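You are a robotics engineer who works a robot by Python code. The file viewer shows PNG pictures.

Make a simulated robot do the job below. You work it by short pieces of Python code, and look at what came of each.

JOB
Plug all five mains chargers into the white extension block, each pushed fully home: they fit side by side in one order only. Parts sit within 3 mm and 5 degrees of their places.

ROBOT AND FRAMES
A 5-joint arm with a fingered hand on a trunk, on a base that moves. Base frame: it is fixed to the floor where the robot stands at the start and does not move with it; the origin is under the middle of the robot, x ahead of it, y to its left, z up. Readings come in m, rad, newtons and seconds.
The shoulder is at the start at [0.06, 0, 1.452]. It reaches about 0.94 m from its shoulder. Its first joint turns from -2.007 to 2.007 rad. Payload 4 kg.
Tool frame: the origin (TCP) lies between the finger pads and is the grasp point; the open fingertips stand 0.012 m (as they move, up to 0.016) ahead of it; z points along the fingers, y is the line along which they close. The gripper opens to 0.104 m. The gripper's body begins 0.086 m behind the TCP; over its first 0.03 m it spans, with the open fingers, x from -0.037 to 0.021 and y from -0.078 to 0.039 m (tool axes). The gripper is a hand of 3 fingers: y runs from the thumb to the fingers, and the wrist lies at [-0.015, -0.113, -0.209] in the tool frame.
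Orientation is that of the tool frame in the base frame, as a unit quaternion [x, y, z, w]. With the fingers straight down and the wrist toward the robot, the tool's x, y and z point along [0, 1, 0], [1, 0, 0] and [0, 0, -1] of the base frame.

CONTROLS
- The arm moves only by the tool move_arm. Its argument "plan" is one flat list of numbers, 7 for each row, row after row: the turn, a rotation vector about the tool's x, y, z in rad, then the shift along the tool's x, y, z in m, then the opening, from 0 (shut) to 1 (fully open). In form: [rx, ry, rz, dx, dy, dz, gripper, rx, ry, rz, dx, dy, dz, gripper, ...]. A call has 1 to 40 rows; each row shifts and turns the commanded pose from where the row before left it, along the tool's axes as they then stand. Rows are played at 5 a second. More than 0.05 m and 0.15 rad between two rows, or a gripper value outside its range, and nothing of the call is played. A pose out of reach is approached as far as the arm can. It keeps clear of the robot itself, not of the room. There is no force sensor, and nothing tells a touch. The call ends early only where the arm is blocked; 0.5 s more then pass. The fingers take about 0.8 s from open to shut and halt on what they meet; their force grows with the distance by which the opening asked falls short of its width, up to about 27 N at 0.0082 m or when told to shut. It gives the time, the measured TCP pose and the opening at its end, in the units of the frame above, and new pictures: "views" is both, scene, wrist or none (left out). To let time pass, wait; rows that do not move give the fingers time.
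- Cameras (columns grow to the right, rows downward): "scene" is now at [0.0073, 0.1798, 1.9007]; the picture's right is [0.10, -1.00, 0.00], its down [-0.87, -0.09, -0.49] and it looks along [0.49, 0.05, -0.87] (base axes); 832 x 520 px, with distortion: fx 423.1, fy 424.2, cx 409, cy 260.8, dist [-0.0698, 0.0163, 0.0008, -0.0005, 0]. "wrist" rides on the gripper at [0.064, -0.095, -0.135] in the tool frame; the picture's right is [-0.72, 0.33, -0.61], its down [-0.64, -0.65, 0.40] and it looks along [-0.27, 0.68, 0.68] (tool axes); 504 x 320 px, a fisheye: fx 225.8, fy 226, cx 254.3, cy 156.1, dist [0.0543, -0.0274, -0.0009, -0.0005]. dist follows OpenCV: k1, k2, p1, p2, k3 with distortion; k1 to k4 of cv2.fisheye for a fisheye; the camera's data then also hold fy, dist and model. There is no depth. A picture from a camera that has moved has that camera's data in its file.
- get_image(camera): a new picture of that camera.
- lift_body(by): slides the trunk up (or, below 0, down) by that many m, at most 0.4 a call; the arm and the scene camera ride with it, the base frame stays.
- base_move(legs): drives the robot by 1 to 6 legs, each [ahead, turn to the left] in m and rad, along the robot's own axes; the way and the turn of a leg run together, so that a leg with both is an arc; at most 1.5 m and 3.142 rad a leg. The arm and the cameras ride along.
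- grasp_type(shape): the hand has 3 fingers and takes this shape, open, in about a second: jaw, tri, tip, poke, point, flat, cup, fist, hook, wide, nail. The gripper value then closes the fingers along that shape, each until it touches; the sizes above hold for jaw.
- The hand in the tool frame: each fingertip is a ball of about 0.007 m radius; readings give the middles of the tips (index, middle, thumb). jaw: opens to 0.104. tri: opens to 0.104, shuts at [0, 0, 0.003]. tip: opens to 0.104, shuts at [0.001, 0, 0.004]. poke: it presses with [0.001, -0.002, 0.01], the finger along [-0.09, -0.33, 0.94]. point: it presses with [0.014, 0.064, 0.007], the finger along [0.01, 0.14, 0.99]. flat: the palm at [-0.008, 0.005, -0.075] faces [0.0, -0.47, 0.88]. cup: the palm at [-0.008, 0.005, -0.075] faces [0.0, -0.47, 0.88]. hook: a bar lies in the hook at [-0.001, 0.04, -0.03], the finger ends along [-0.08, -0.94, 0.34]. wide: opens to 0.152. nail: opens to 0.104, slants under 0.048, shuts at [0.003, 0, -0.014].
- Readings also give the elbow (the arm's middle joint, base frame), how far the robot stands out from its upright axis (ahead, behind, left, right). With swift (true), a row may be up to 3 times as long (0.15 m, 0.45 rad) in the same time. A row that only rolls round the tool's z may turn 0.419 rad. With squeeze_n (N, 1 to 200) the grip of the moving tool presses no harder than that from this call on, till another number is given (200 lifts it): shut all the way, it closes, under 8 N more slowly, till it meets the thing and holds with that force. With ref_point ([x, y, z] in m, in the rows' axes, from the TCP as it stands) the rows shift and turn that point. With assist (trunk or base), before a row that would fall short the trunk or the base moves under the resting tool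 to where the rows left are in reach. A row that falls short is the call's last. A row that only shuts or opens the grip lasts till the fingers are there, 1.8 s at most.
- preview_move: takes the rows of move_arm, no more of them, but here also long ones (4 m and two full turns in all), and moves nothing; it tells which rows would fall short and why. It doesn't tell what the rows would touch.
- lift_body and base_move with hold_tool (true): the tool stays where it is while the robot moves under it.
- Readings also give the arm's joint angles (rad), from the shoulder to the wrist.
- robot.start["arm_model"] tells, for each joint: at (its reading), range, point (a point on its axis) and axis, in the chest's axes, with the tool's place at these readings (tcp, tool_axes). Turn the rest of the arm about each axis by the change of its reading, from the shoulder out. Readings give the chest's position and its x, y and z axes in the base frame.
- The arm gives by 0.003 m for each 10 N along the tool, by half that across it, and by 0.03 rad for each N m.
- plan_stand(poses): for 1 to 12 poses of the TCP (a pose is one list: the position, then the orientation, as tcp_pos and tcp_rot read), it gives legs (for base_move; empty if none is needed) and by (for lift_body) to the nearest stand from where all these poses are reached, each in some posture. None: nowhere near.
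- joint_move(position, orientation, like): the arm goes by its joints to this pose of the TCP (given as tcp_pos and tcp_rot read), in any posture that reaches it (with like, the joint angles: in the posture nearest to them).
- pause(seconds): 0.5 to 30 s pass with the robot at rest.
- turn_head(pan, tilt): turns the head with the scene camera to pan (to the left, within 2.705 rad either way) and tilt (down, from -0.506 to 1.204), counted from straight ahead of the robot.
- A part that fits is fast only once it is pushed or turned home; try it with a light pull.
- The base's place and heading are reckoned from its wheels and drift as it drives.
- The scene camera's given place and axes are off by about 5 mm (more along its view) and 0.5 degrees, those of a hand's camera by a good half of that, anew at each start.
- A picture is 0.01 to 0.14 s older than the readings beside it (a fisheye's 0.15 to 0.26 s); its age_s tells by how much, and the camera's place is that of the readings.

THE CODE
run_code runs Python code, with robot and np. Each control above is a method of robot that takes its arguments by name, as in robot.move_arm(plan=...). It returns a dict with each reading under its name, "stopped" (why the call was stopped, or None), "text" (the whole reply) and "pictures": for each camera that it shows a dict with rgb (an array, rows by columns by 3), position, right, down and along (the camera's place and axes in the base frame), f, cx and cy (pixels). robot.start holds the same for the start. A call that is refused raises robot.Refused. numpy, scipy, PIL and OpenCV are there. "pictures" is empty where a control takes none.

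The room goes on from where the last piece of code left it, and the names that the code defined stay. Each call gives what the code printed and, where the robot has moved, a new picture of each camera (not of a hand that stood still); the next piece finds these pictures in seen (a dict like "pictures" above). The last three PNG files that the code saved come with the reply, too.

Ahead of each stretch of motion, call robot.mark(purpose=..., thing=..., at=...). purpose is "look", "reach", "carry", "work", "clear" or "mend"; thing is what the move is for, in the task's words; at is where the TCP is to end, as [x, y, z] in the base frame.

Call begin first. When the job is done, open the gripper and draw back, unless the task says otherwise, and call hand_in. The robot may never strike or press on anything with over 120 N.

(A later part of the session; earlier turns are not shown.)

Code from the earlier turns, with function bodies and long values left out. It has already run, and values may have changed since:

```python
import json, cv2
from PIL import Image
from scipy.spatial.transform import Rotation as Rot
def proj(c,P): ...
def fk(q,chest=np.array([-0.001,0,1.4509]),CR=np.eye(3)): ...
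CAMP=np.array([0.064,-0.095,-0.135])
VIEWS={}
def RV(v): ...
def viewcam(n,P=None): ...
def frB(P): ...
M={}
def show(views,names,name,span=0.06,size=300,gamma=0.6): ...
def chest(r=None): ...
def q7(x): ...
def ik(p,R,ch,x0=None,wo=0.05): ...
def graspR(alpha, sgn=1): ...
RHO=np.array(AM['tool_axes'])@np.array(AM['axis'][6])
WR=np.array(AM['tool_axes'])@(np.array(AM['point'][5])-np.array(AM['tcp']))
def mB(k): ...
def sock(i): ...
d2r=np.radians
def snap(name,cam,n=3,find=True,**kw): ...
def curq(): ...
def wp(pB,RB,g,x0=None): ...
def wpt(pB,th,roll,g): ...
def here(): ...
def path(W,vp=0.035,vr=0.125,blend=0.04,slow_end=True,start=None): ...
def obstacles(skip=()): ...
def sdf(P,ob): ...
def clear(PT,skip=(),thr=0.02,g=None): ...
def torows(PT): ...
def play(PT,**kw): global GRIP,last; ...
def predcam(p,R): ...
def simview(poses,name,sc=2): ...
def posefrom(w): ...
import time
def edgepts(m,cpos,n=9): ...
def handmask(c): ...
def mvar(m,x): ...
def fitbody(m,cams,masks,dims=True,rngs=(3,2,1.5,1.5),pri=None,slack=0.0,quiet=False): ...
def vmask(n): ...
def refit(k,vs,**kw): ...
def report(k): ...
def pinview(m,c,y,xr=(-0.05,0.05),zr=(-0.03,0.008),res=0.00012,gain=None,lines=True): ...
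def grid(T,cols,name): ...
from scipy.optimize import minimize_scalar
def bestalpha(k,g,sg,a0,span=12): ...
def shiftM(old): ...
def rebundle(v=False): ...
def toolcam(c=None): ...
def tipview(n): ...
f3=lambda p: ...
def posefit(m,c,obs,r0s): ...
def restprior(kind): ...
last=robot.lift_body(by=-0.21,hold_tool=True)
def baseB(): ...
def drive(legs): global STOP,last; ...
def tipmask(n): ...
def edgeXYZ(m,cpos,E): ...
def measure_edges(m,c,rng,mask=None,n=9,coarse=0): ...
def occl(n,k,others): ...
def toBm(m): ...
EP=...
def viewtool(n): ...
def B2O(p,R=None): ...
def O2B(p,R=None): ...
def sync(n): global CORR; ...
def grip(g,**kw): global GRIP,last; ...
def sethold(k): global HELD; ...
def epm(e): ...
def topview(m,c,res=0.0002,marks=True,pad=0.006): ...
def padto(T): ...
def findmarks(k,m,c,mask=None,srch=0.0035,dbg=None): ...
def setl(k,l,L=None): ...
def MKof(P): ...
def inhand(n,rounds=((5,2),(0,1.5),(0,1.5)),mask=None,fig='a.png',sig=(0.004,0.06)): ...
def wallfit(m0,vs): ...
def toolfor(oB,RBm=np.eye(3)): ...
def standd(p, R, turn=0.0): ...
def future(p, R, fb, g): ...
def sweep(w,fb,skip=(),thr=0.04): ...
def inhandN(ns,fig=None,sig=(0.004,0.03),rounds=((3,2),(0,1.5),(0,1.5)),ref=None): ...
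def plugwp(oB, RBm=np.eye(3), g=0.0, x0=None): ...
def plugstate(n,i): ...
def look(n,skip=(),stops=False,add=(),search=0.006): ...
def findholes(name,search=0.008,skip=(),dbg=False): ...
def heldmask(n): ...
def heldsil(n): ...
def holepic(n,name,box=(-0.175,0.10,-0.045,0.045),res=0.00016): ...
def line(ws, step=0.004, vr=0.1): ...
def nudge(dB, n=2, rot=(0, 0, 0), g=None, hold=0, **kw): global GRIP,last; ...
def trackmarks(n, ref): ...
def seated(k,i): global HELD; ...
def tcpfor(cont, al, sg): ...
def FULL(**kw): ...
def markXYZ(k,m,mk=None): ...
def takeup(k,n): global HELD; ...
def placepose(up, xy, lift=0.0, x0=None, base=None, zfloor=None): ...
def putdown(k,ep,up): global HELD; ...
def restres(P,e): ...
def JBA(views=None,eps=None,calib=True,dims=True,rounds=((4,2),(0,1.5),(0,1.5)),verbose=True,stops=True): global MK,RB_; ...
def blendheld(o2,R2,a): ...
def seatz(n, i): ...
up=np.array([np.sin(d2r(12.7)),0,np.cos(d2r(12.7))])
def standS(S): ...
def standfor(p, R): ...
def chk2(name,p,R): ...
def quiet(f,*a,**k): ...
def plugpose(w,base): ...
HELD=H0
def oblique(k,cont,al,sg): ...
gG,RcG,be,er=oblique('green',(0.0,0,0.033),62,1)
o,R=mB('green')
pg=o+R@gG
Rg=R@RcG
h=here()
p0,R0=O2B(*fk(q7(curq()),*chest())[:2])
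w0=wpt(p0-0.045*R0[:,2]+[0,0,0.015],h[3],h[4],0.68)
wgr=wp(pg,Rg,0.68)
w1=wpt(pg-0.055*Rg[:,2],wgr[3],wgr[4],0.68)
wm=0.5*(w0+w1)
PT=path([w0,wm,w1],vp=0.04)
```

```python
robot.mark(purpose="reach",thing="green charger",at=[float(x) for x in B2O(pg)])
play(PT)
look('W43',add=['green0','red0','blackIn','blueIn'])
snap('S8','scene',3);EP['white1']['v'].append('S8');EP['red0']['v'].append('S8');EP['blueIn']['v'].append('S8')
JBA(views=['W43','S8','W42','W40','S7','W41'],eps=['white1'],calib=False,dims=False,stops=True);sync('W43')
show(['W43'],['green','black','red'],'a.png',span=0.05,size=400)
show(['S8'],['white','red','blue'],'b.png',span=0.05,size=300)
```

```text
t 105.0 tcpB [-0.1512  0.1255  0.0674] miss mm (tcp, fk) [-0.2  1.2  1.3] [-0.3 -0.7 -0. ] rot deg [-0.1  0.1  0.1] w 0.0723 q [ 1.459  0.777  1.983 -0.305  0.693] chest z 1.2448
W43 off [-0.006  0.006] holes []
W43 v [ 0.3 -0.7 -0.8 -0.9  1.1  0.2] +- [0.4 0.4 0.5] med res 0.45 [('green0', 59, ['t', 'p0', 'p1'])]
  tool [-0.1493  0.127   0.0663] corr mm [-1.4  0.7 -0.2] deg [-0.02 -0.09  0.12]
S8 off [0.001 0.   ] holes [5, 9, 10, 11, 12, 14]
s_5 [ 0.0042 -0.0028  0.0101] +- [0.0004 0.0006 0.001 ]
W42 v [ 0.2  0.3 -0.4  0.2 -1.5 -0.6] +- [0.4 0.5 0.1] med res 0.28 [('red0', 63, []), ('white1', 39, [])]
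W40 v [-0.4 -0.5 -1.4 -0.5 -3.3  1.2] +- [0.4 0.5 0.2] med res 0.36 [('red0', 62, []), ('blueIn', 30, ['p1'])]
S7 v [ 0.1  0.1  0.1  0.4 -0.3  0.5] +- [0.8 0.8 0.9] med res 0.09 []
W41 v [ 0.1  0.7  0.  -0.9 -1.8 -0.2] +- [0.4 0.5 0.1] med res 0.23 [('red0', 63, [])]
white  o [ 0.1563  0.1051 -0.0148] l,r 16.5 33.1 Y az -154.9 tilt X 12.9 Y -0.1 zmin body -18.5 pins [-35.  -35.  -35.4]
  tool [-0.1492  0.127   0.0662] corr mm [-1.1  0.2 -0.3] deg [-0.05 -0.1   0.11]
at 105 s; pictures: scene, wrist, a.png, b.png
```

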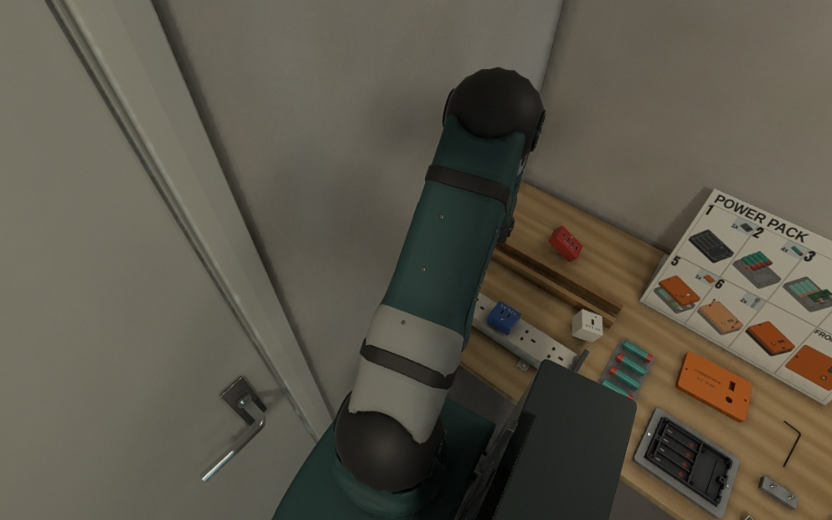

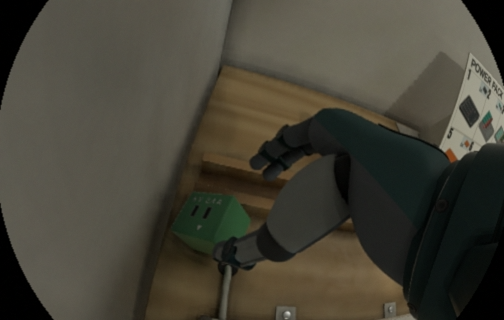

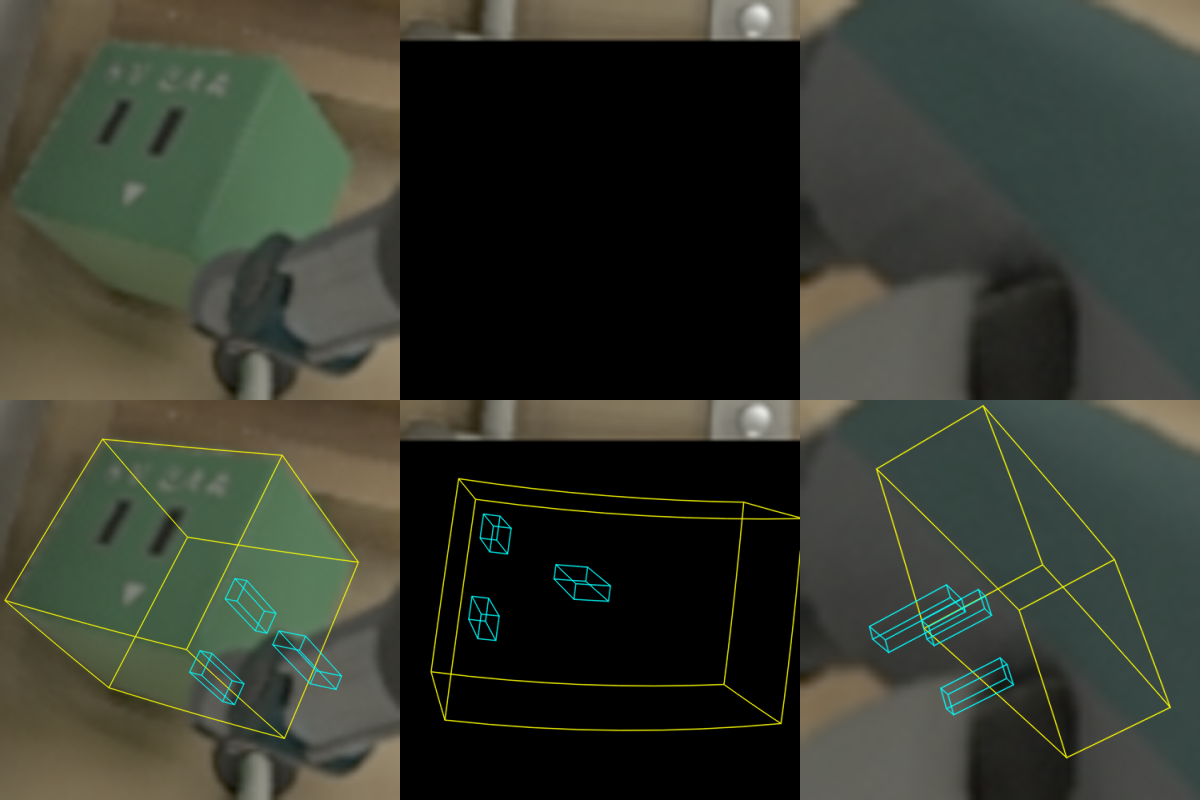

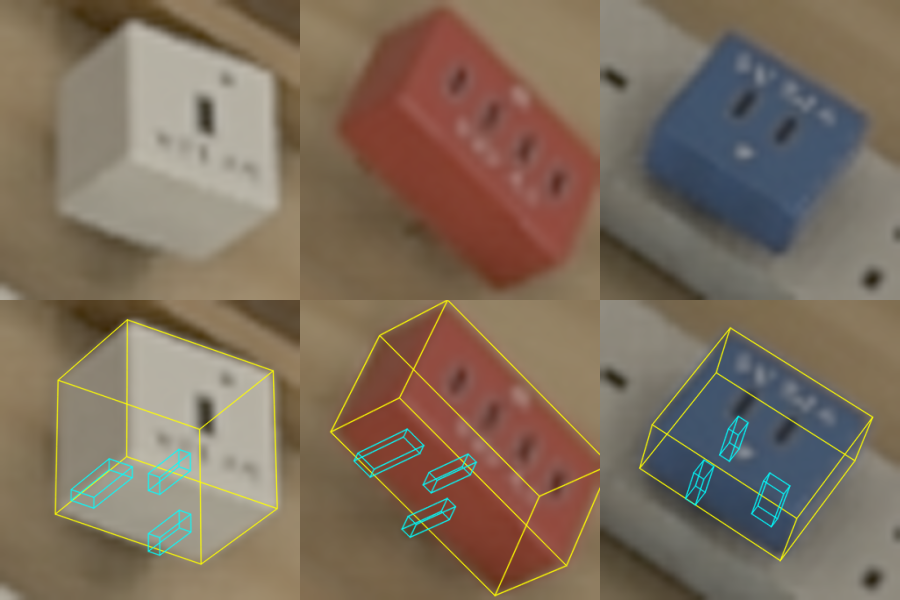

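```python
FULL();sync('W43')
gG,RcG,be,er=oblique('green',(0.0,0,0.033),62,1);o,R=mB('green');pg=o+R@gG;Rg=R@RcG;print(be,er)
wgr=wp(pg,Rg,0.64)
PT=path([wgr],vp=0.016);clear(PT,thr=0.04)
chk2('   ins',sock(4)+gG,RcG);clear([dict(B=(sock(4)+gG,RcG),g=gg,p=None,R=None) for gg in(0.46,0.68)],thr=0.04)
# overlay of obstacles on the wrist picture
c=viewcam('W43');im=cv2.resize((255*(c['rgb'].astype(np.float32)/255)**0.55).astype(np.uint8),None,fx=3,fy=3,interpolation=cv2.INTER_CUBIC)
def seg(a,b,col):
    P=np.array([frB(np.array(a)+(np.array(b)-np.array(a))*t) for t in np.linspace(0,1,30)]);uv=(proj(c,P)+0.5)*3-0.5;cv2.polylines(im,[uv.round().astype(np.int32)],False,col,1)
seg((-0.219,0,-0.0353),(-0.219,0.48,-0.0353),(255,255,0));seg((-0.235,0.485,-0.035),(-0.235,0.485,0.4),(255,0,0))
for v in(0.16,0.175,0.205,0.22): seg((-0.2,v,-0.008),(0.0,v,-0.008),(0,255,255))
Image.fromarray(im[:,300:1100]).save('a.png')
```

```text
s_5 [ 0.0042 -0.0028  0.01  ] +- [0.0008 0.0011 0.0017]
geo [0.066  0.0111 0.0222] +- [0.0001 0.     0.    ]
wrist [-0.0008 -0.0026 -0.0009 -0.003   0.0032  0.0003] +- [0.0004 0.0003 0.0004 0.0007 0.0007 0.0006]
mk [ 0.0159  0.0007 -0.0152  0.001 ] +- [0.     0.0001 0.0001 0.0001]
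wd [0.0489 0.0014] +- [0.0001 0.0002]
d_black l,r,h [22.2 45.3 32.7] +- [0.11 0.13 0.18]
d_blue l,r,h [28.4 27.4 28.6] +- [0.15 0.16 0.18]
d_green l,r,h [35.6 21.2 45. ] +- [0.31 0.26 0.13]
d_red l,r,h [40.1 39.3 30.4] +- [0.12 0.11 0.17]
d_white l,r,h [15.4 34.6 40.9] +- [1.72 1.72 0.17]
W41 v [ 0.   0.6  0.1 -0.6 -0.9 -0.3] +- [0.4 0.5 0.3] med res 0.19 [('red0', 63, [])]
W42 v [ 0.2  0.2 -0.3  0.3 -0.5 -0.6] +- [0.4 0.5 0.3] med res 0.27 [('red0', 63, []), ('white1', 39, [])]
W43 v [-0.2 -0.5 -0.8 -1.1  1.2  0.1] +- [0.6 0.6 0.6] med res 0.46 [('green0', 59, ['t', 'p0', 'p1'])]
S8 v [ 0.2  0.2 -0.2  0.4 -0.3  0.2] +- [0.7 0.8 0.8] med res 0.21 [('red0', 81, []), ('blueIn', 63, []), ('white1', 81, [])]
green  o [-0.1532  0.1209 -0.014 ] l,r 35.6 21.2 Y az -14.8 tilt X 38.1 Y -0.0 zmin body -36.0 pins [-36.  -36.  -27.5]
red  o [-0.0014  0.2987 -0.0146] l,r 40.1 39.3 Y az -171.7 tilt X 31.3 Y -0.3 zmin body -35.6 pins [-36.6 -36.5 -30.4]
white  o [ 0.1576  0.1056 -0.0151] l,r 15.4 34.6 Y az -155.1 tilt X 12.8 Y -0.0 zmin body -18.6 pins [-35.3 -35.3 -35.7]
  tool [-0.1495  0.1268  0.0662] corr mm [-1.3  0.1 -0.1] deg [-0.03 -0.1   0.12]
4.7644355065798125 0.0008206233075963378
  wp [-0.173  0.127  0.016] q [ 1.42  0.92  1.9  -0.37  0.7 ] err 0.0 mm rot(tool) deg [ 0.  0. -0.]
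  rows 6 max ik err 0.0 mm clear: {'table': (31, 'ftip', 5), 'wallL': (15, 'cam', 5), 'rail1': (5, 'ftip', 5), 'rail2': (34, 'ftip', 5), 'green': (7, 'ttip', 2)}
   ins             S=0.583 q=[ 0.78  1.11  1.95 -1.08  1.29] err 0.0mm 0.0deg wrist [ 0.268 -0.094  0.125] cam [ 0.164 -0.082  0.16 ]
  rows 2 max ik err 0.0 mm clear: {'block': (16, 'ftip', 0), 'endR': (9, 'cuff', 0), 'white': (29, 'knuckle', 0), 'blue': (29, 'ftip', 0)}
at 105 s; pictures: a.png
```

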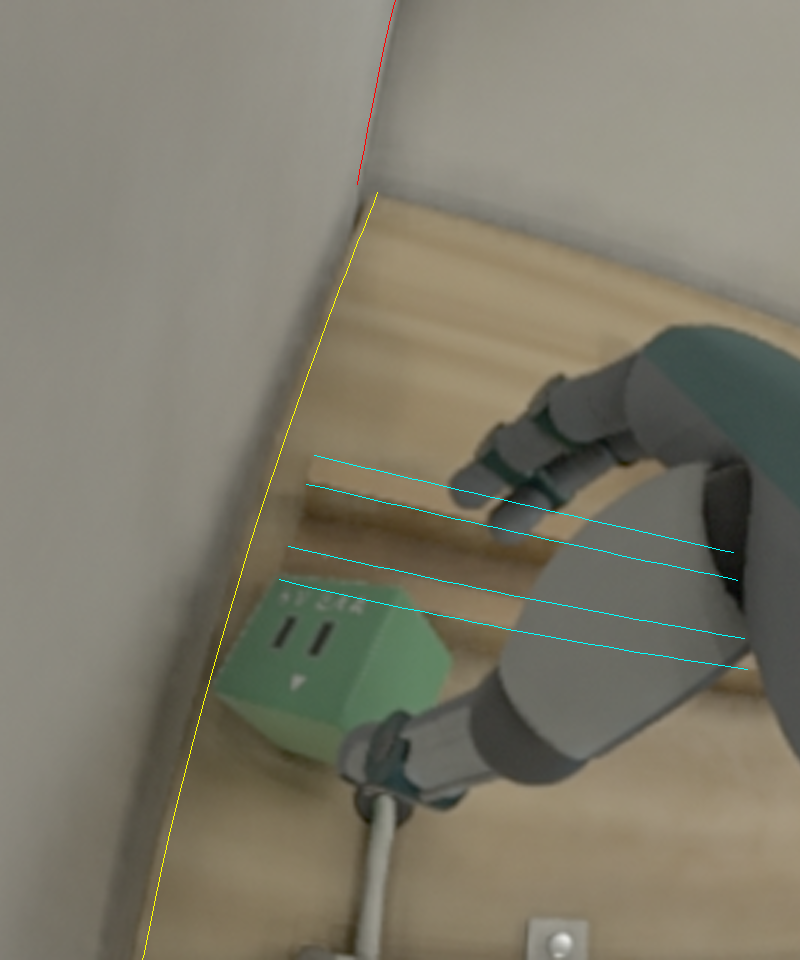

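```python
wgr[5]=0.68;PT=path([wgr],vp=0.016);clear(PT,thr=0.02)
play(PT)
look('W44',add=['green0'])
JBA(views=['W43','W44'],eps=['green0'],calib=False,dims=True,stops=False);sync('W44')
pt,Rt=viewtool('W44');o,R=mB('green');print('tcp in charger',R.T@(pt-o),'want',gG,'rot',np.degrees(Rot.from_matrix((R@RcG).T@Rt).as_rotvec()))
show(['W44'],['green'],'a.png',span=0.055,size=500,gamma=0.6)
```

```text
rows 6 max ik err 0.0 mm clear: {'wallL': (15, 'cam', 5), 'rail1': (4, 'ftip', 5), 'green': (8, 'ttip', 2)}
  t 106.6 tcpB [-0.1726  0.1261  0.0142] miss mm (tcp, fk) [-1.2  0.3 -1.6] [-0.2 -0.5 -0.4] rot deg [ 0.2 -0.4 -0.2] w 0.0723 q [ 1.421  0.923  1.897 -0.361  0.691] chest z 1.2448
W44 off [-0.006  0.006] holes []
W44 v [ 1.1  0.4 -0.5 -0.1 -0.5  0.6] +- [0.3 0.3 0.5] med res 0.45 [('green0', 36, ['t', 'p0', 'p1'])]
  tool [-0.1734  0.1276  0.0141] corr mm [-2.5  0.3 -1.4] deg [ 0.02 -0.02 -0.03]
d_green l,r,h [34.5 22.  45.4] +- [0.32 0.26 0.81]
W43 v [-0.5 -0.4 -0.7 -0.6  0.7  0.1] +- [0.7 0.7 0.7] med res 0.48 [('green0', 59, ['t', 'p0', 'p1'])]
W44 v [ 0.5  0.4  0.6  0.2 -0.9 -0. ] +- [0.7 0.7 0.7] med res 0.35 [('green0', 36, ['t', 'p0', 'p1'])]
green  o [-0.1542  0.1212 -0.0153] l,r 34.5 22.0 Y az -14.1 tilt X 36.4 Y -0.1 zmin body -35.8 pins [-37.4 -37.3 -29.4]
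  tool [-0.1732  0.1269  0.0152] corr mm [-2.3 -0.3 -0.3] deg [ 0.03 -0.   -0.07]
tcp in charger [0.0021 0.0008 0.0364] want [0.0022 0.0013 0.0362] rot [-0.1946 -1.8758  0.6751]
at 107 s; pictures: scene, wrist, a.png
```

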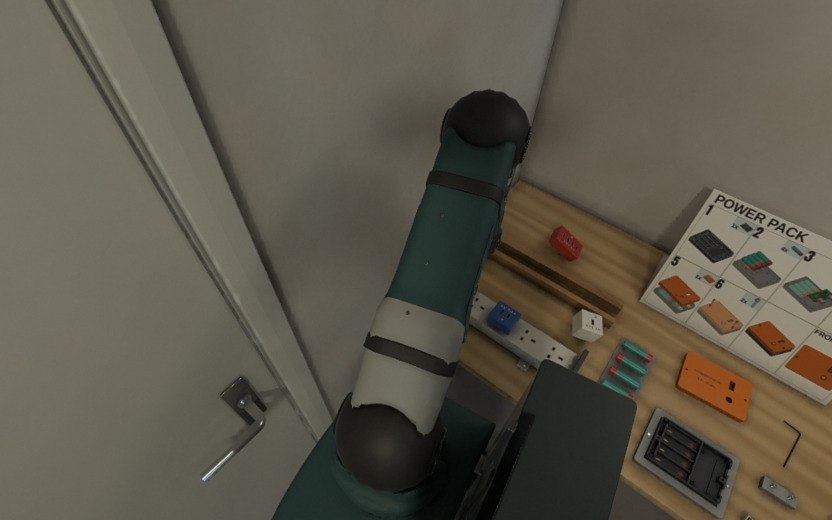

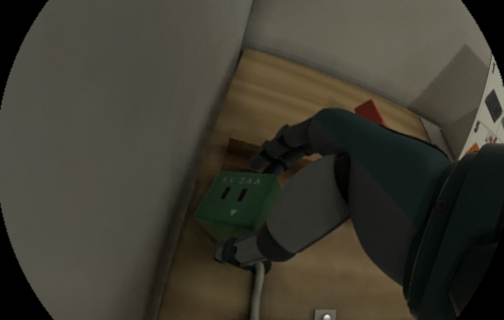

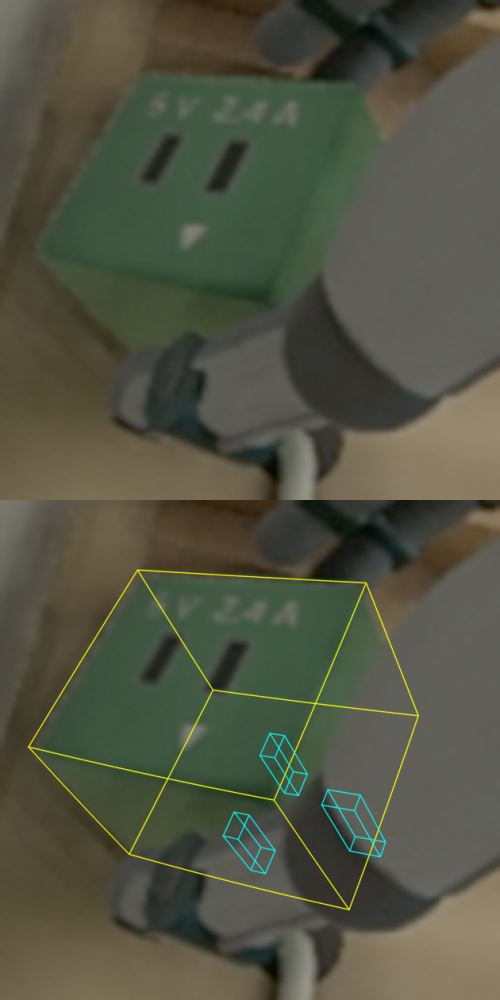

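```python
FULL();sync('W44')
pt,Rt=viewtool('W44');o,R=mB('green');print('tcp in charger',R.T@(pt-o),'want',gG,'rot',np.degrees(Rot.from_matrix((R@RcG).T@Rt).as_rotvec()))
dbg=[];findmarks('green',M['green'],viewcam('W44'),vmask('W44'),dbg=dbg);print(dbg)
REF=takeup('green','W44')
time.sleep(0.35);snap('W45','wrist',4,find=False);VIEWS['W45']['mask']=heldsil('W45')
trackmarks('W45',REF)
print(HELD['o'])
inhandN(['W45'],'b.png',sig=(0.002,0.02))
print(HELD['o'],REF['o'])
```

```text
s_5 [ 0.0044 -0.0026  0.0098] +- [0.0008 0.0011 0.0017]
geo [0.066  0.0111 0.0222] +- [0.0001 0.     0.    ]
wrist [-0.0009 -0.0025 -0.0009 -0.0028  0.0034  0.0003] +- [0.0004 0.0003 0.0004 0.0007 0.0007 0.0006]
mk [ 0.0159  0.0007 -0.0151  0.0008] +- [0.     0.0001 0.0001 0.0001]
wd [0.049  0.0015] +- [0.0001 0.0002]
d_black l,r,h [22.2 45.3 32.8] +- [0.1  0.13 0.17]
d_blue l,r,h [28.4 27.4 28.7] +- [0.15 0.15 0.18]
d_green l,r,h [35.1 21.7 45. ] +- [0.21 0.17 0.13]
d_red l,r,h [40.1 39.3 30.5] +- [0.12 0.11 0.17]
d_white l,r,h [14.9 35.2 41. ] +- [1.72 1.72 0.17]
W42 v [-0.   0.2 -0.2  0.2 -0.6 -0.6] +- [0.4 0.5 0.3] med res 0.28 [('red0', 63, []), ('white1', 39, [])]
W43 v [-0.4 -0.4 -0.8 -1.4  1.5  0.2] +- [0.5 0.6 0.6] med res 0.52 [('green0', 59, ['t', 'p0', 'p1'])]
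S8 v [ 0.1  0.1 -0.1  0.2 -0.2  0.3] +- [0.7 0.8 0.8] med res 0.21 [('red0', 81, []), ('blueIn', 63, []), ('white1', 81, [])]
W44 v [ 0.9  0.2 -0.4 -0.2 -0.2  0.2] +- [0.5 0.5 0.6] med res 0.36 [('green0', 36, ['t', 'p0', 'p1'])]
green  o [-0.1535  0.1209 -0.0143] l,r 35.1 21.7 Y az -14.8 tilt X 37.9 Y -0.1 zmin body -35.8 pins [-36.3 -36.3 -27.8]
red  o [-0.0014  0.2986 -0.0146] l,r 40.1 39.3 Y az -171.6 tilt X 31.3 Y -0.2 zmin body -35.5 pins [-36.6 -36.5 -30.3]
white  o [ 0.1581  0.1058 -0.0152] l,r 14.9 35.2 Y az -155.1 tilt X 12.8 Y -0.0 zmin body -18.5 pins [-35.4 -35.4 -35.8]
  tool [-0.1732  0.1276  0.0142] corr mm [-2.2  0.1 -1.4] deg [ 0.01 -0.04 -0.06]
tcp in charger [0.0011 0.0014 0.0352] want [0.0022 0.0013 0.0362] rot [ 0.1052 -0.4139  0.0007]
[('t', [-0.03, 0.04], 0.95), ('p0', [0.04, -0.05], 0.95), ('p1', [0.09, -0.11], 0.96)]
  grip 0.0431 [[0.006, 0.0278, 0.0038], [-0.0115, 0.0277, 0.0038], [-0.0008, -0.0316, 0.0024]] None
  slip in grip mm [ 0.89 -2.19  0.7 ] deg [-0.6   0.2   0.52] rms 0.2
[-0.0301 -0.0026  0.017 ]
   W45 90 {'t': [232.22, 213.27], 'p0': [224.41, 194.19], 'p1': [241.44, 196.13]}
  change mm [0.52 0.08 0.65] deg [ 0.85  0.13 -0.33]
[-0.0298 -0.0025  0.0162] [-0.0304  0.0001  0.0178]
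at 108 s; pictures: scene, wrist, b.png
```

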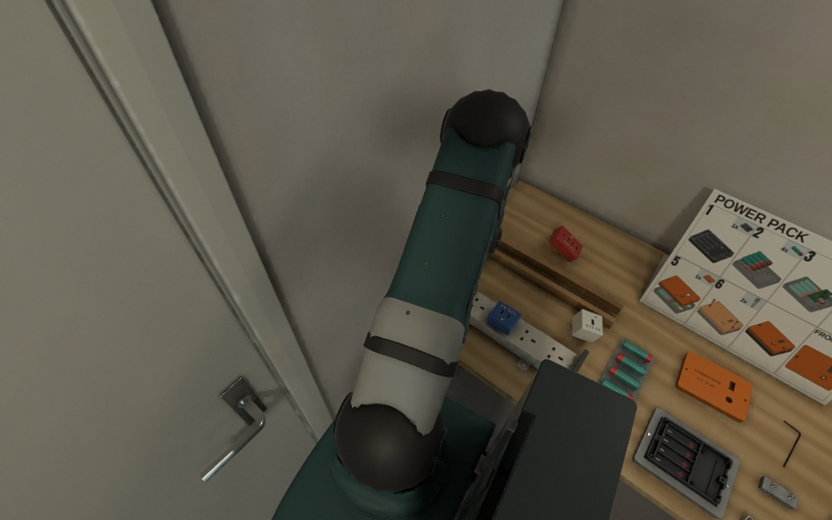

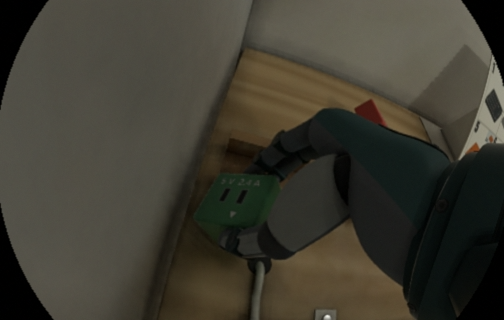

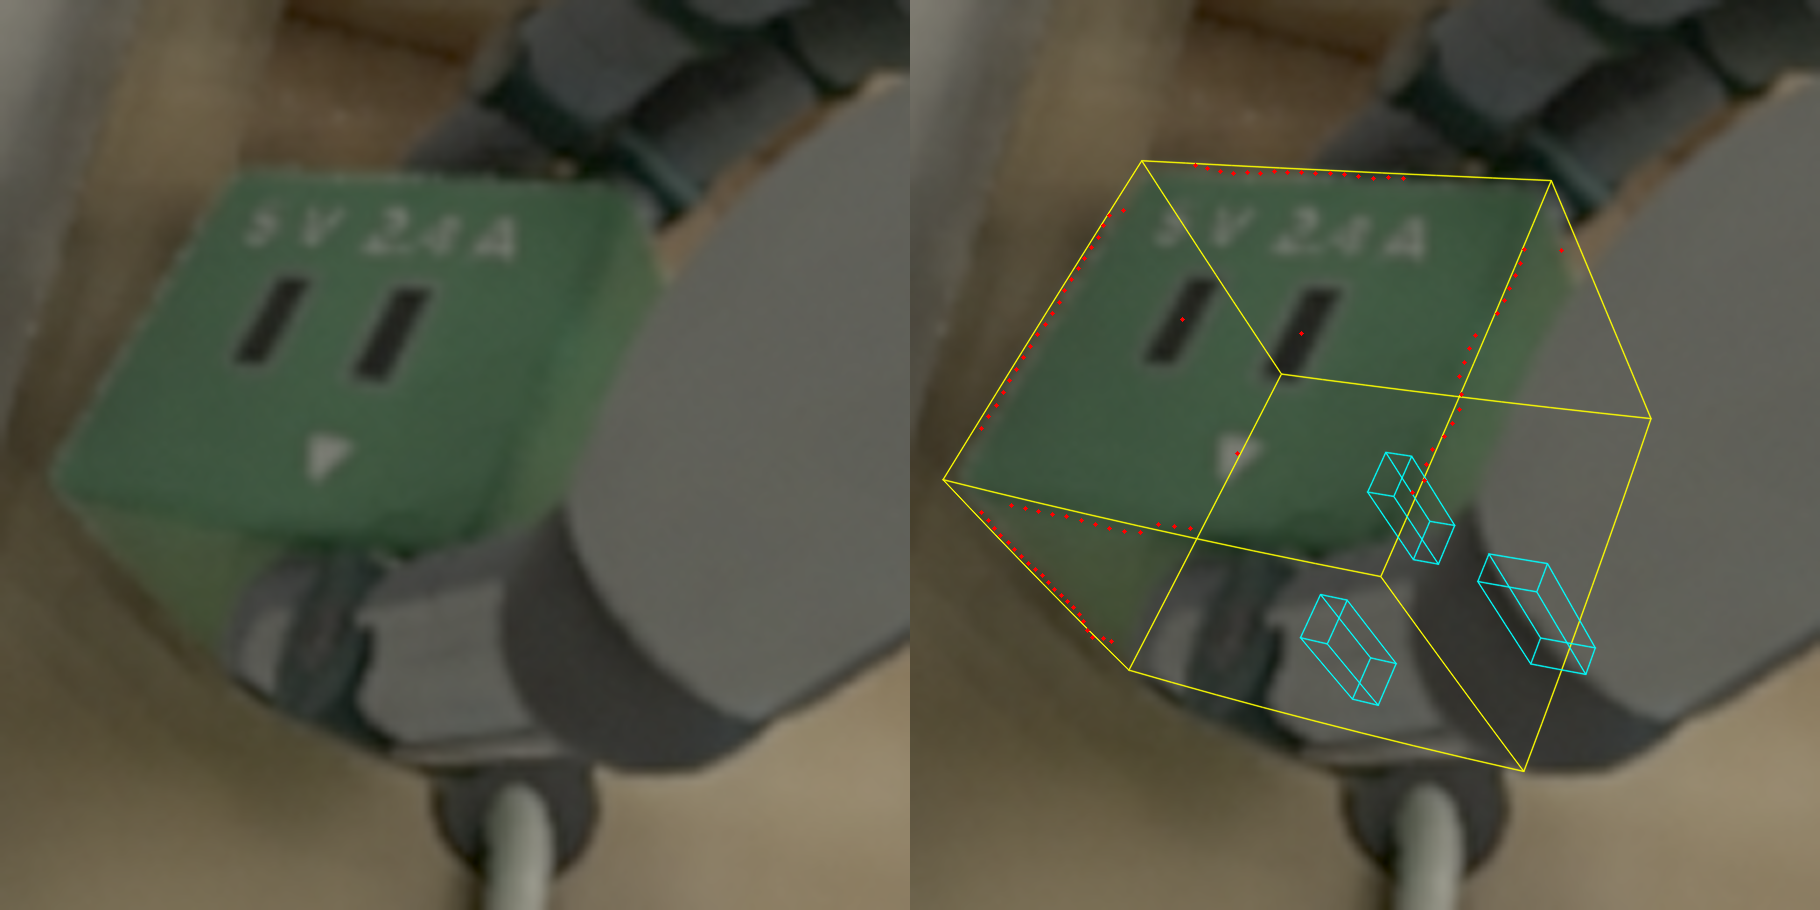

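```python
p,R=toolfor(sock(4));d,fb=standd(p,R)
x,_,_=ik(p+[0,0,0.05],R,fb);print(x)
h=here();p0=O2B(h[:3])
w0=wpt(p0+[0.006,-0.002,0.05],h[3],h[4],0)
w1=wpt(np.array([-0.155,0.075,0.115]),x[1]+x[2]+x[3],x[4],0)
PT=path([w0,w1],vp=0.035);clear(PT,thr=0.05);sweep(w1,fb,thr=0.07)
for s_ in PT: print(O2B(s_['p']).round(3), s_['x'].round(2))
print(robot.preview_move(plan=torows(PT))['text'])
```

```text
drive -0.550 -> base [ 0.6404 -0.3099] q [ 0.79  1.11  1.94 -1.06  1.29] err 0.0 mm 0.01 deg
[ 0.7871  0.9674  2.0234 -0.9984  1.2904]
  rows 9 max ik err 0.0 mm clear: {'table': (16, 'pin', 0), 'wallL': (16, 'cam', 0), 'endL': (41, 'pin', 8), 'rail1': (12, 'body', 0), 'black': (46, 'body', 5)}
  rows 30 max ik err 0.0 mm clear: {'wallL': (37, 'body', 0), 'block': (68, 'pin', 0), 'endL': (43, 'pin', 0), 'black': (47, 'pin', 0), 'white': (28, 'pin', 15), 'blue': (65, 'body', 6)}
[-0.171  0.126  0.031] [ 1.42  0.88  1.92 -0.34  0.69]
[-0.167  0.123  0.064] [ 1.43  0.78  1.99 -0.34  0.72]
[-0.165  0.115  0.074] [ 1.43  0.76  2.07 -0.47  0.82]
[-0.163  0.107  0.083] [ 1.43  0.75  2.15 -0.61  0.91]
[-0.161  0.099  0.091] [ 1.43  0.75  2.21 -0.75  1.01]
[-0.159  0.091  0.099] [ 1.43  0.77  2.27 -0.89  1.1 ]
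[-0.157  0.083  0.107] [ 1.43  0.79  2.31 -1.04  1.2 ]
[-0.156  0.077  0.113] [ 1.43  0.81  2.34 -1.13  1.26]
[-0.155  0.075  0.115] [ 1.43  0.82  2.35 -1.17  1.29]
every row is in reach
fingertips at the last pose, as now bent (base frame): [[0.674, 0.219, 1.005], [0.668, 0.214, 0.99], [0.637, 0.265, 1.003]]
at 108 s; pictures: scene, wrist
```

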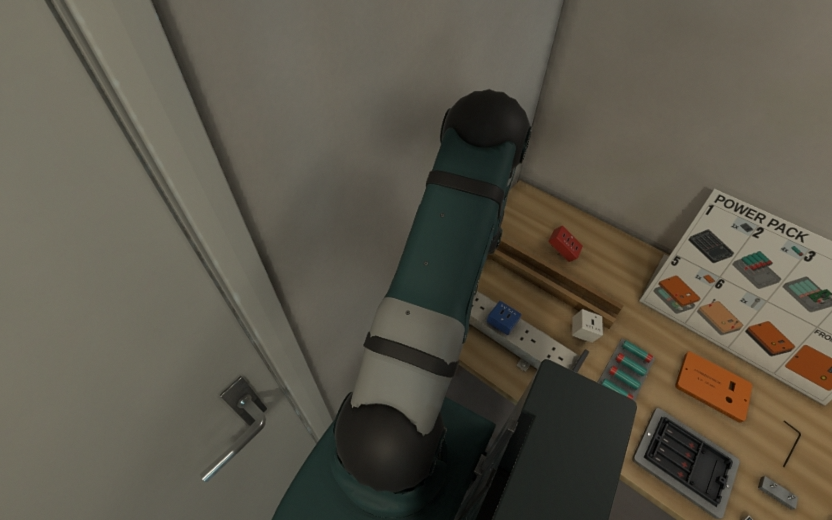

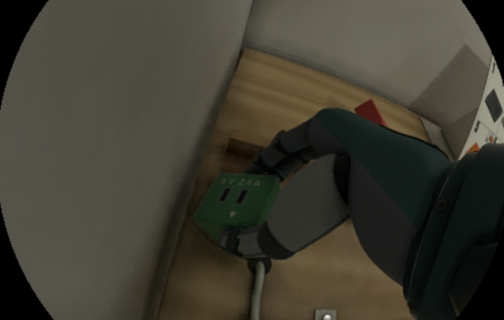

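```python
T=[]
for n in [k for k in VIEWS if k[0]=='S']:
    V=VIEWS[n];r=V['r'];print(n,V['stop'],np.round(V['c']['position'],3),r.get('chest position'),r.get('robot x, y, heading'),np.round(V['c']['along'],2),r.get('stands out'))
    T.append(cv2.resize((255*(V['c']['rgb'].astype(np.float32)/255)**0.7).astype(np.uint8),(624,390),interpolation=cv2.INTER_AREA))
while len(T)%3: T.append(0*T[0])
Image.fromarray(np.vstack([np.hstack(T[i:i+3]) for i in range(0,len(T),3)])).save('a.png')
```

```text
S1 0 [0.007 0.179 1.901] [0.0003, -0.0005, 1.4518] [0.0006, -0.0017, -0.005] [ 0.49  0.05 -0.87] [0.441, 0.286, 0.326, 0.326]
S2 1 [-0.032 -0.046  1.905] [0.0786, -0.0551, 1.4514] [0.0811, -0.0541, 1.205] [ 0.54  0.03 -0.84] [0.441, 0.286, 0.326, 0.326]
S3 1 [-0.027 -0.038  1.714] [0.0788, -0.0547, 1.2527] [0.0811, -0.0541, 1.205] [ 0.61  0.1  -0.78] [0.356, 0.286, 0.326, 0.508]
S4 2 [-0.107 -0.426  1.714] [0.0006, -0.4254, 1.2537] [0.0001, -0.4276, 1.365] [ 0.59  0.19 -0.78] [0.357, 0.286, 0.326, 0.508]
S5 3 [-0.     0.12   1.706] [0.1075, 0.1212, 1.245] [0.1039, 0.1215, 1.372] [ 0.59  0.2  -0.78] [0.286, 0.286, 0.326, 0.81]
S6 4 [-0.077 -0.26   1.706] [0.0305, -0.2605, 1.246] [0.0312, -0.2585, 1.37] [ 0.59  0.2  -0.78] [0.286, 0.286, 0.326, 0.537]
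S7 5 [0.012 0.177 1.706] [0.1203, 0.1766, 1.2448] [0.1209, 0.1762, 1.365] [ 0.59  0.19 -0.78] [0.286, 0.286, 0.326, 0.548]
S8 5 [0.012 0.176 1.706] [0.1191, 0.1747, 1.2448] [0.1209, 0.1761, 1.365] [ 0.59  0.19 -0.78] [0.286, 0.286, 0.326, 0.62]
at 108 s; pictures: a.png
```

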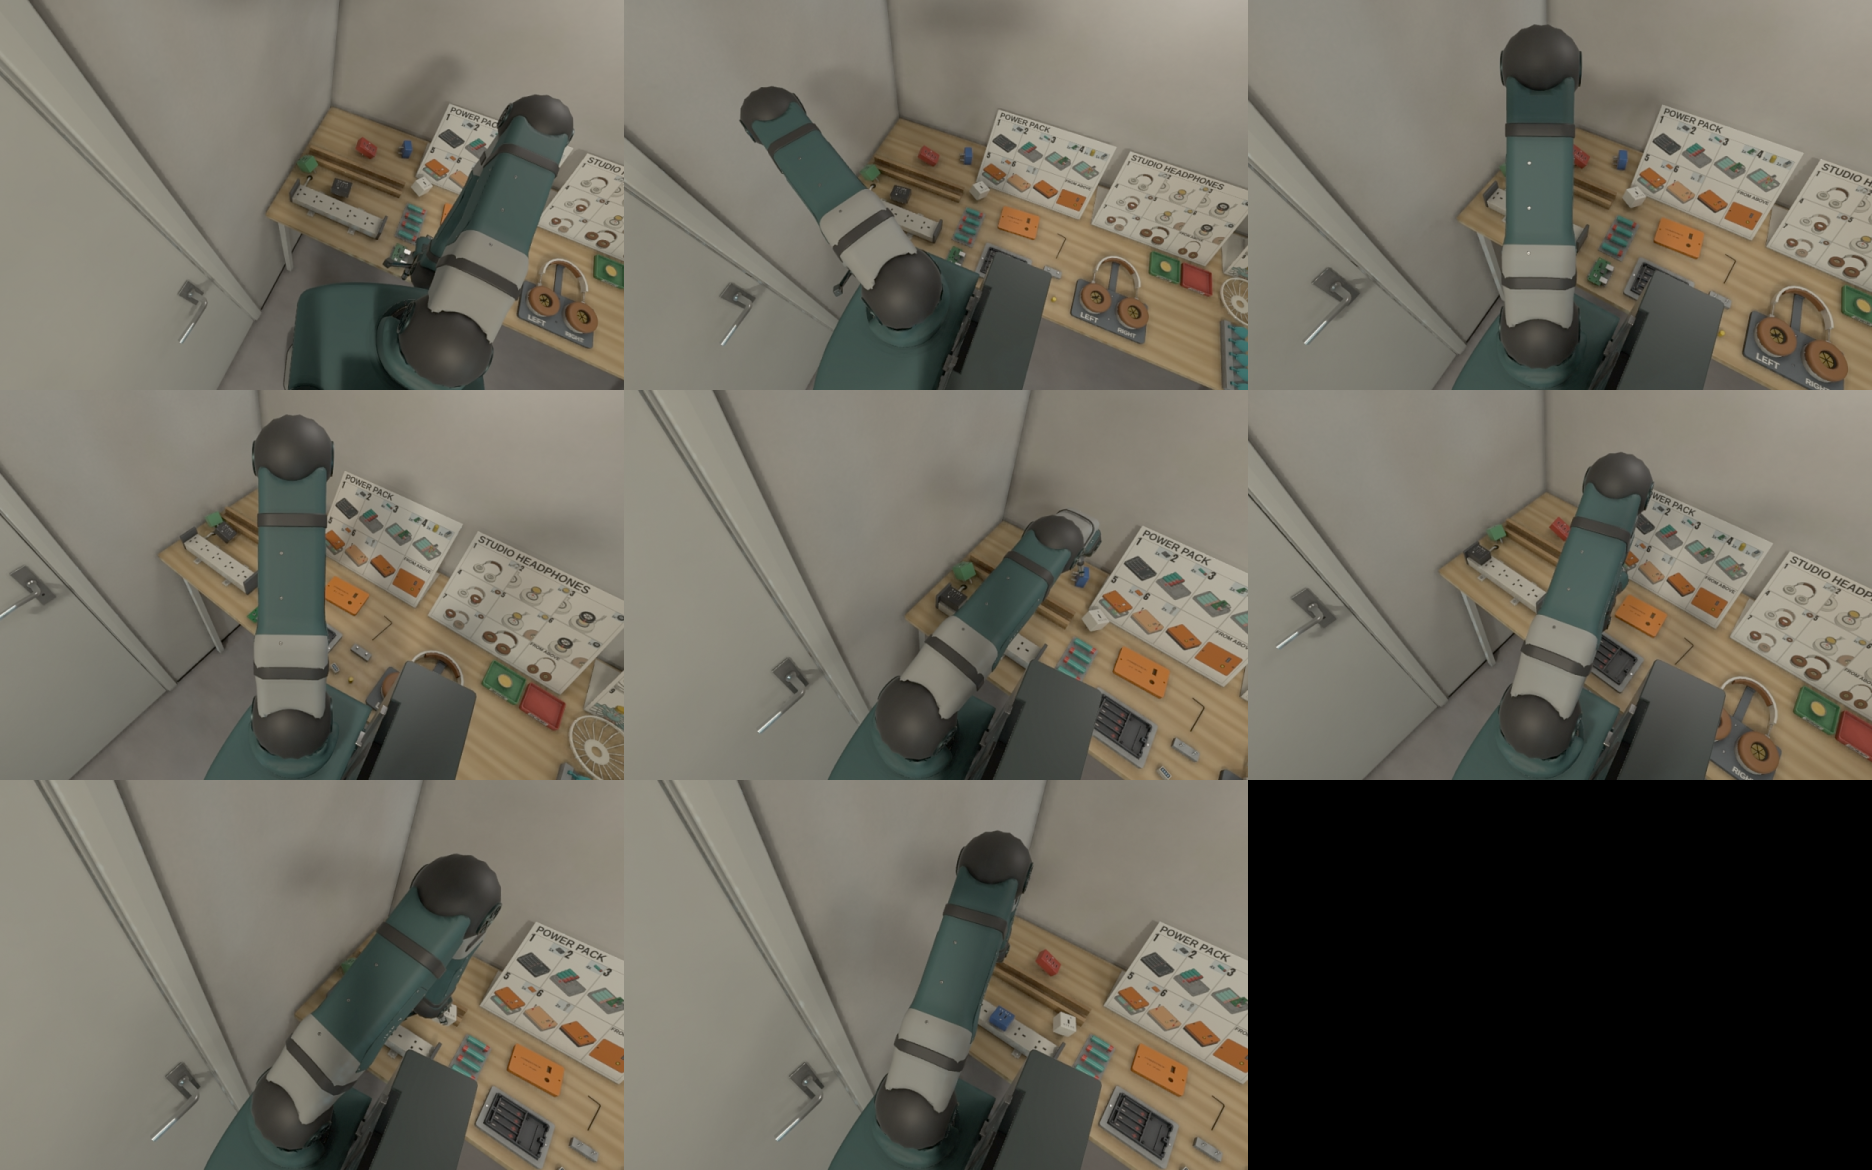

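```python
pi_,Ri_=toolfor(sock(4))
robot.mark(purpose="carry",thing="green charger",at=[float(x) for x in B2O(pi_)])
play(PT)
time.sleep(0.35);snap('W46','wrist',4,find=False);VIEWS['W46']['mask']=heldsil('W46')
REF1=dict(n='W45',o=HELD['o'].copy(),R=HELD['R'].copy())
trackmarks('W46',REF1)
inhandN(['W46'],'b.png',sig=(0.002,0.02))
p,R=toolfor(sock(4));d,fb=standd(p,R)
```

```text
t 110.4 tcpB [-0.1569  0.0757  0.1154] miss mm (tcp, fk) [1.4 1.5 0.4] [ 0.6  1.  -0.2] rot deg [0.1 0.2 0.1] w 0.0392 q [ 1.429  0.82   2.344 -1.173  1.295] chest z 1.2448
  slip in grip mm [-0.22  0.97 -0.74] deg [ 0.4  -1.17  0.6 ] rms 0.4
   W46 92 {'t': [232.88, 212.91], 'p0': [224.91, 194.17], 'p1': [241.82, 195.72]}
  change mm [-0.81  0.77 -1.15] deg [-0.15 -0.43  0.19]
  drive -0.544 -> base [ 0.6348 -0.3108] q [ 0.79  1.12  1.96 -1.1   1.31] err 0.0 mm 0.01 deg
at 110 s; pictures: scene, wrist, b.png
```

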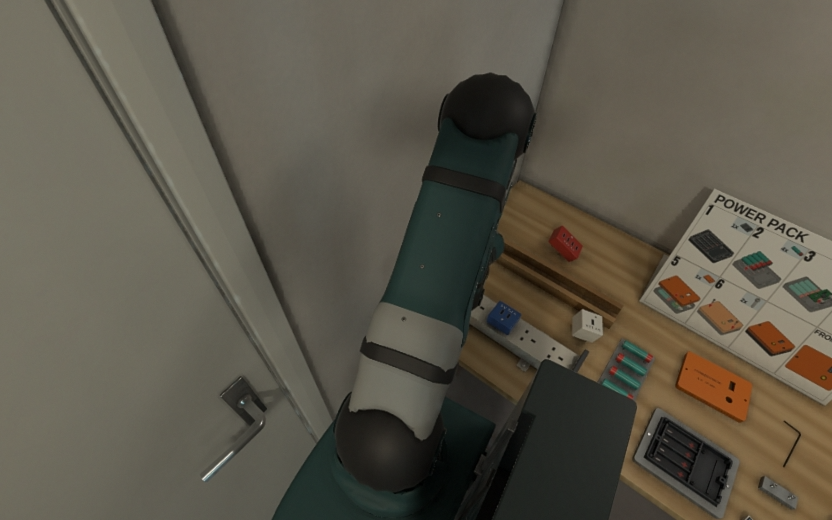

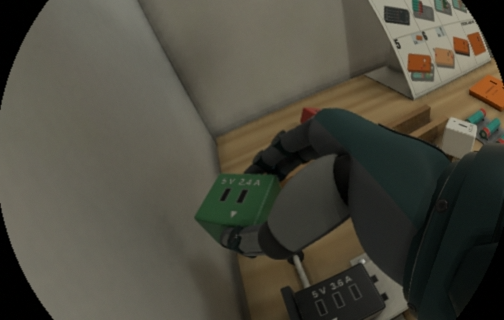

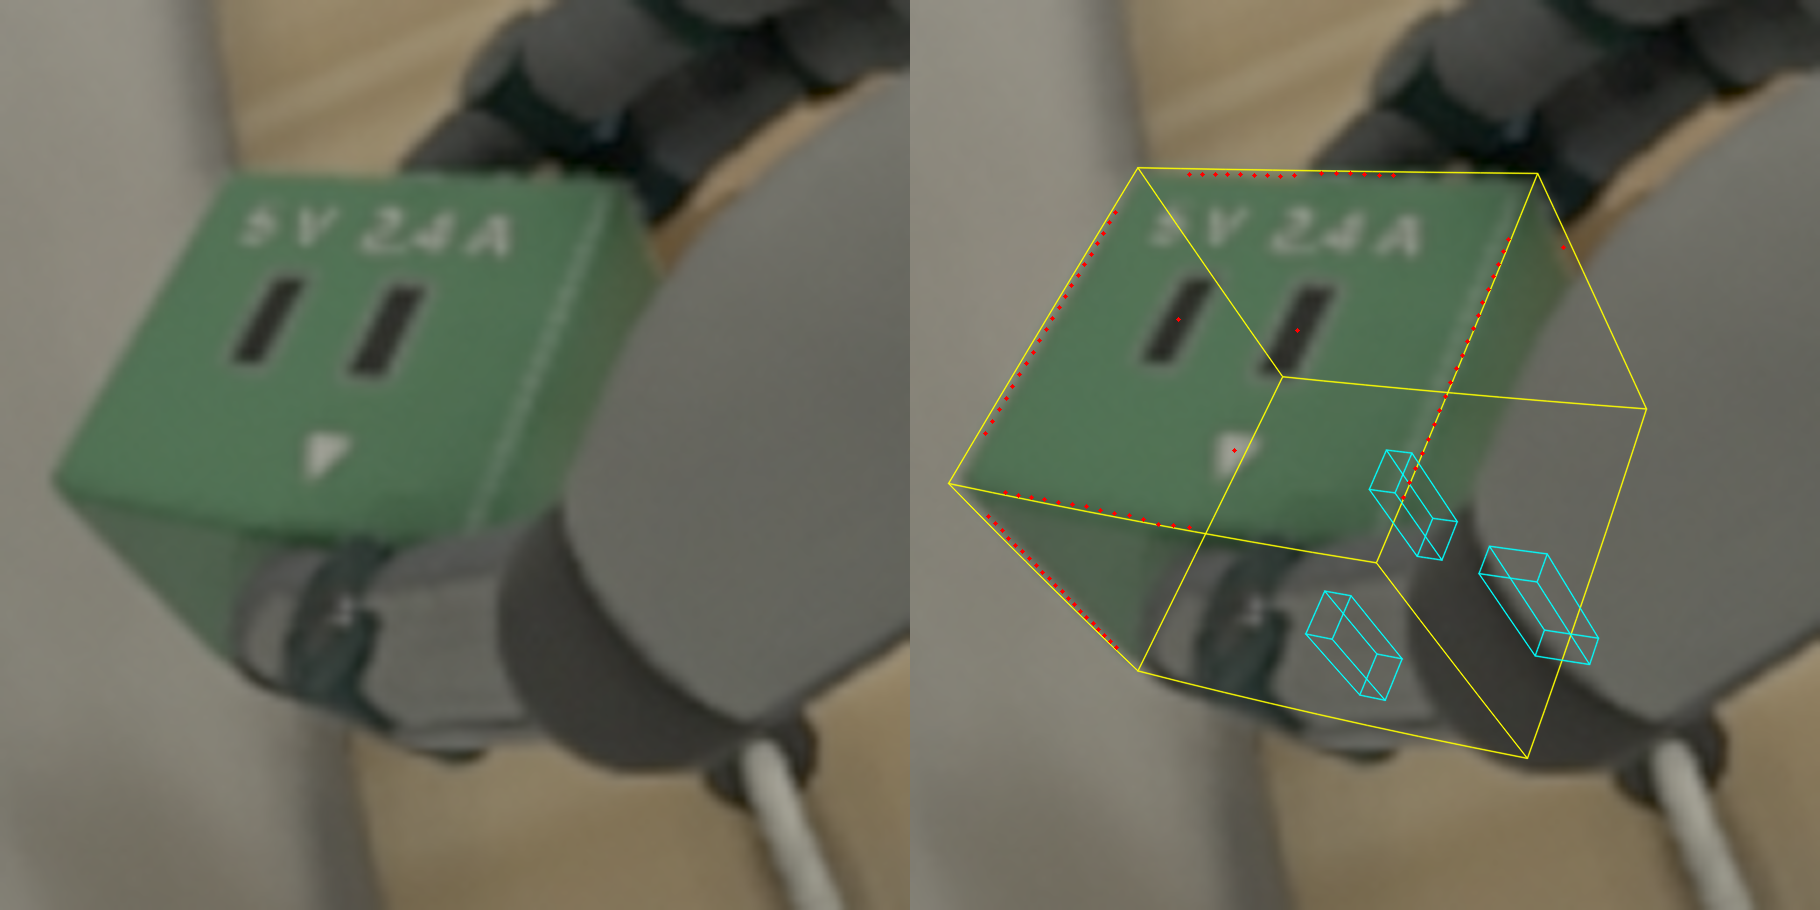

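```python
def tipsin(r=None):
    r=r or last;print('  tips in plug mm',((np.array(r['fingertips'])-HELD['o'])@HELD['R']*1000).round(1).tolist())
tipsin()
sweep(here(),fb,thr=0.05)
drive([[float(d),0.0]])
CORR=(np.zeros(3),np.eye(3))
snap('S9','scene',3,search=0.012)
for e in('red0','blueIn','blackIn','white1'): EP[e]['v'].append('S9')
look('W47',stops=False,search=0.012,add=['red0'])
JBA(views=['S9','W47'],eps=[],calib=False,dims=False,stops=True);sync('W47');baseB()
p,R=toolfor(sock(4));standd(p,R)
```

```text
tips in plug mm [[-6.8, 29.7, 38.0], [1.2, 28.3, 22.9], [0.5, -30.0, 36.4]]
  rows 30 max ik err 0.0 mm clear: {'wallL': (36, 'body', 0), 'endL': (43, 'pin', 0), 'black': (47, 'pin', 0), 'white': (26, 'pin', 15)}
stopped None [0.0021, -0.36, 1.351]
base [ 0.6395 -0.3121] heading 98.6 shoulder [ 0.5802 -0.321 ]
S9 off [0.005  0.0025] holes [9, 10, 12, 13, 14]
W47 off [-0.012  0.012] holes []
W47 v [-0.4  1.9  0.1  2.4  0.5  4.3] +- [0.8 0.7 0.7] med res 0.29 [('red0', 80, [])]
  tool [0.3928 0.1639 0.1159] corr mm [-3.3 -2.  -0.7] deg [-0.16  0.18  0.29]
s_6 [0.0056 0.0049 0.0096] +- [0.0011 0.0014 0.0018]
S9 v [-0.1  0.3 -0.3 -2.3  0.   1.4] +- [0.8 0.9 0.8] med res 0.3 [('red0', 63, []), ('blackIn', 76, []), ('blueIn', 77, []), ('white1', 63, [])]
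W47 v [ 0.1 -0.3 -0.5 -1.   1.  -0.5] +- [0.8 0.9 0.7] med res 0.23 [('red0', 79, [])]
  tool [0.3884 0.1638 0.1153] corr mm [-0.4 -0.6 -1.3] deg [-0.12 -0.01  0.01]
base [ 0.6339 -0.3143] heading 98.6 shoulder [ 0.5746 -0.3233]
  drive -0.003 -> base [ 0.6373 -0.3133] q [ 0.78  1.12  1.95 -1.1   1.31] err 0.0 mm 0.01 deg
at 114 s; pictures: scene, wrist
```

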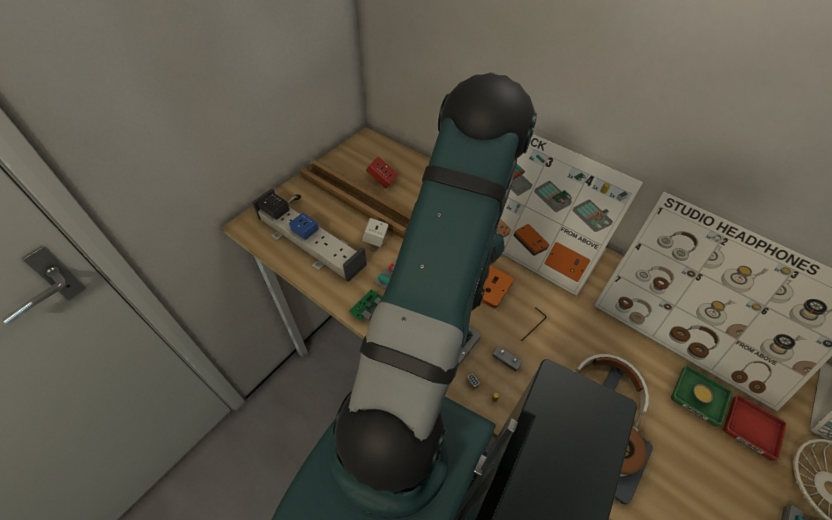

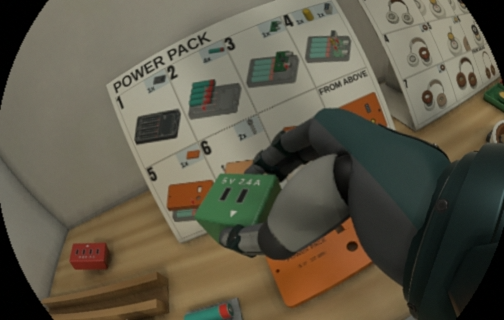

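```python
inhandN(['W46','W47'],None,sig=(0.002,0.02));tipsin()
wh=plugwp(sock(4)+[0,0,0.038]);wa=wh.copy();wa[:3]=B2O(O2B(wh[:3])+[0.02,0.005,0.042])
PT=path([wa,wh],vp=0.04,blend=0.03);clear(PT,thr=0.04)
for s_ in PT: print(O2B(s_['p']).round(3), s_['x'].round(2))
print(robot.preview_move(plan=torows(PT))['text'])
```

```text
W46 92 {'t': [232.89, 212.91], 'p0': [224.91, 194.17], 'p1': [241.83, 195.71]}
   W47 93 {'t': [232.47, 212.37], 'p0': [225.06, 193.42], 'p1': [241.88, 195.24]}
  change mm [-0.37 -0.15 -0.08] deg [-0.64  0.25  0.04]
  tips in plug mm [[-6.6, 29.4, 38.3], [1.5, 28.2, 23.3], [0.5, -30.8, 35.1]]
  plug at [0.066 0.    0.038] q [ 0.78  1.    2.03 -1.06  1.3 ] err 0.0 mm rot(block) deg [-0.04  0.03  0.09]
  rows 12 max ik err 0.0 mm clear: {'block': (15, 'pin', 11), 'endR': (30, 'pin', 7), 'white': (36, 'pin', 6), 'blue': (11, 'body', 11)}
[0.372 0.155 0.115] [ 1.39  0.82  2.35 -1.18  1.29]
[0.34  0.138 0.115] [ 1.32  0.82  2.35 -1.19  1.29]
[0.307 0.122 0.115] [ 1.25  0.82  2.35 -1.19  1.29]
[0.275 0.105 0.115] [ 1.18  0.83  2.34 -1.18  1.3 ]
[0.242 0.088 0.116] [ 1.11  0.83  2.32 -1.17  1.3 ]
[0.21  0.071 0.116] [ 1.04  0.83  2.3  -1.15  1.3 ]
[0.177 0.054 0.116] [ 0.98  0.84  2.26 -1.13  1.3 ]
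[0.145 0.037 0.116] [ 0.92  0.85  2.22 -1.1   1.3 ]
[0.112 0.02  0.116] [ 0.85  0.86  2.18 -1.07  1.3 ]
[0.083 0.006 0.105] [ 0.8   0.91  2.11 -1.05  1.3 ]
[0.072 0.003 0.084] [ 0.79  0.97  2.05 -1.06  1.3 ]
[0.067 0.002 0.074] [ 0.78  1.    2.03 -1.06  1.3 ]
every row is in reach
fingertips at the last pose, as now bent (base frame): [[0.531, 0.047, 0.963], [0.528, 0.04, 0.948], [0.474, 0.062, 0.96]]
at 114 s; pictures: scene, wrist
```

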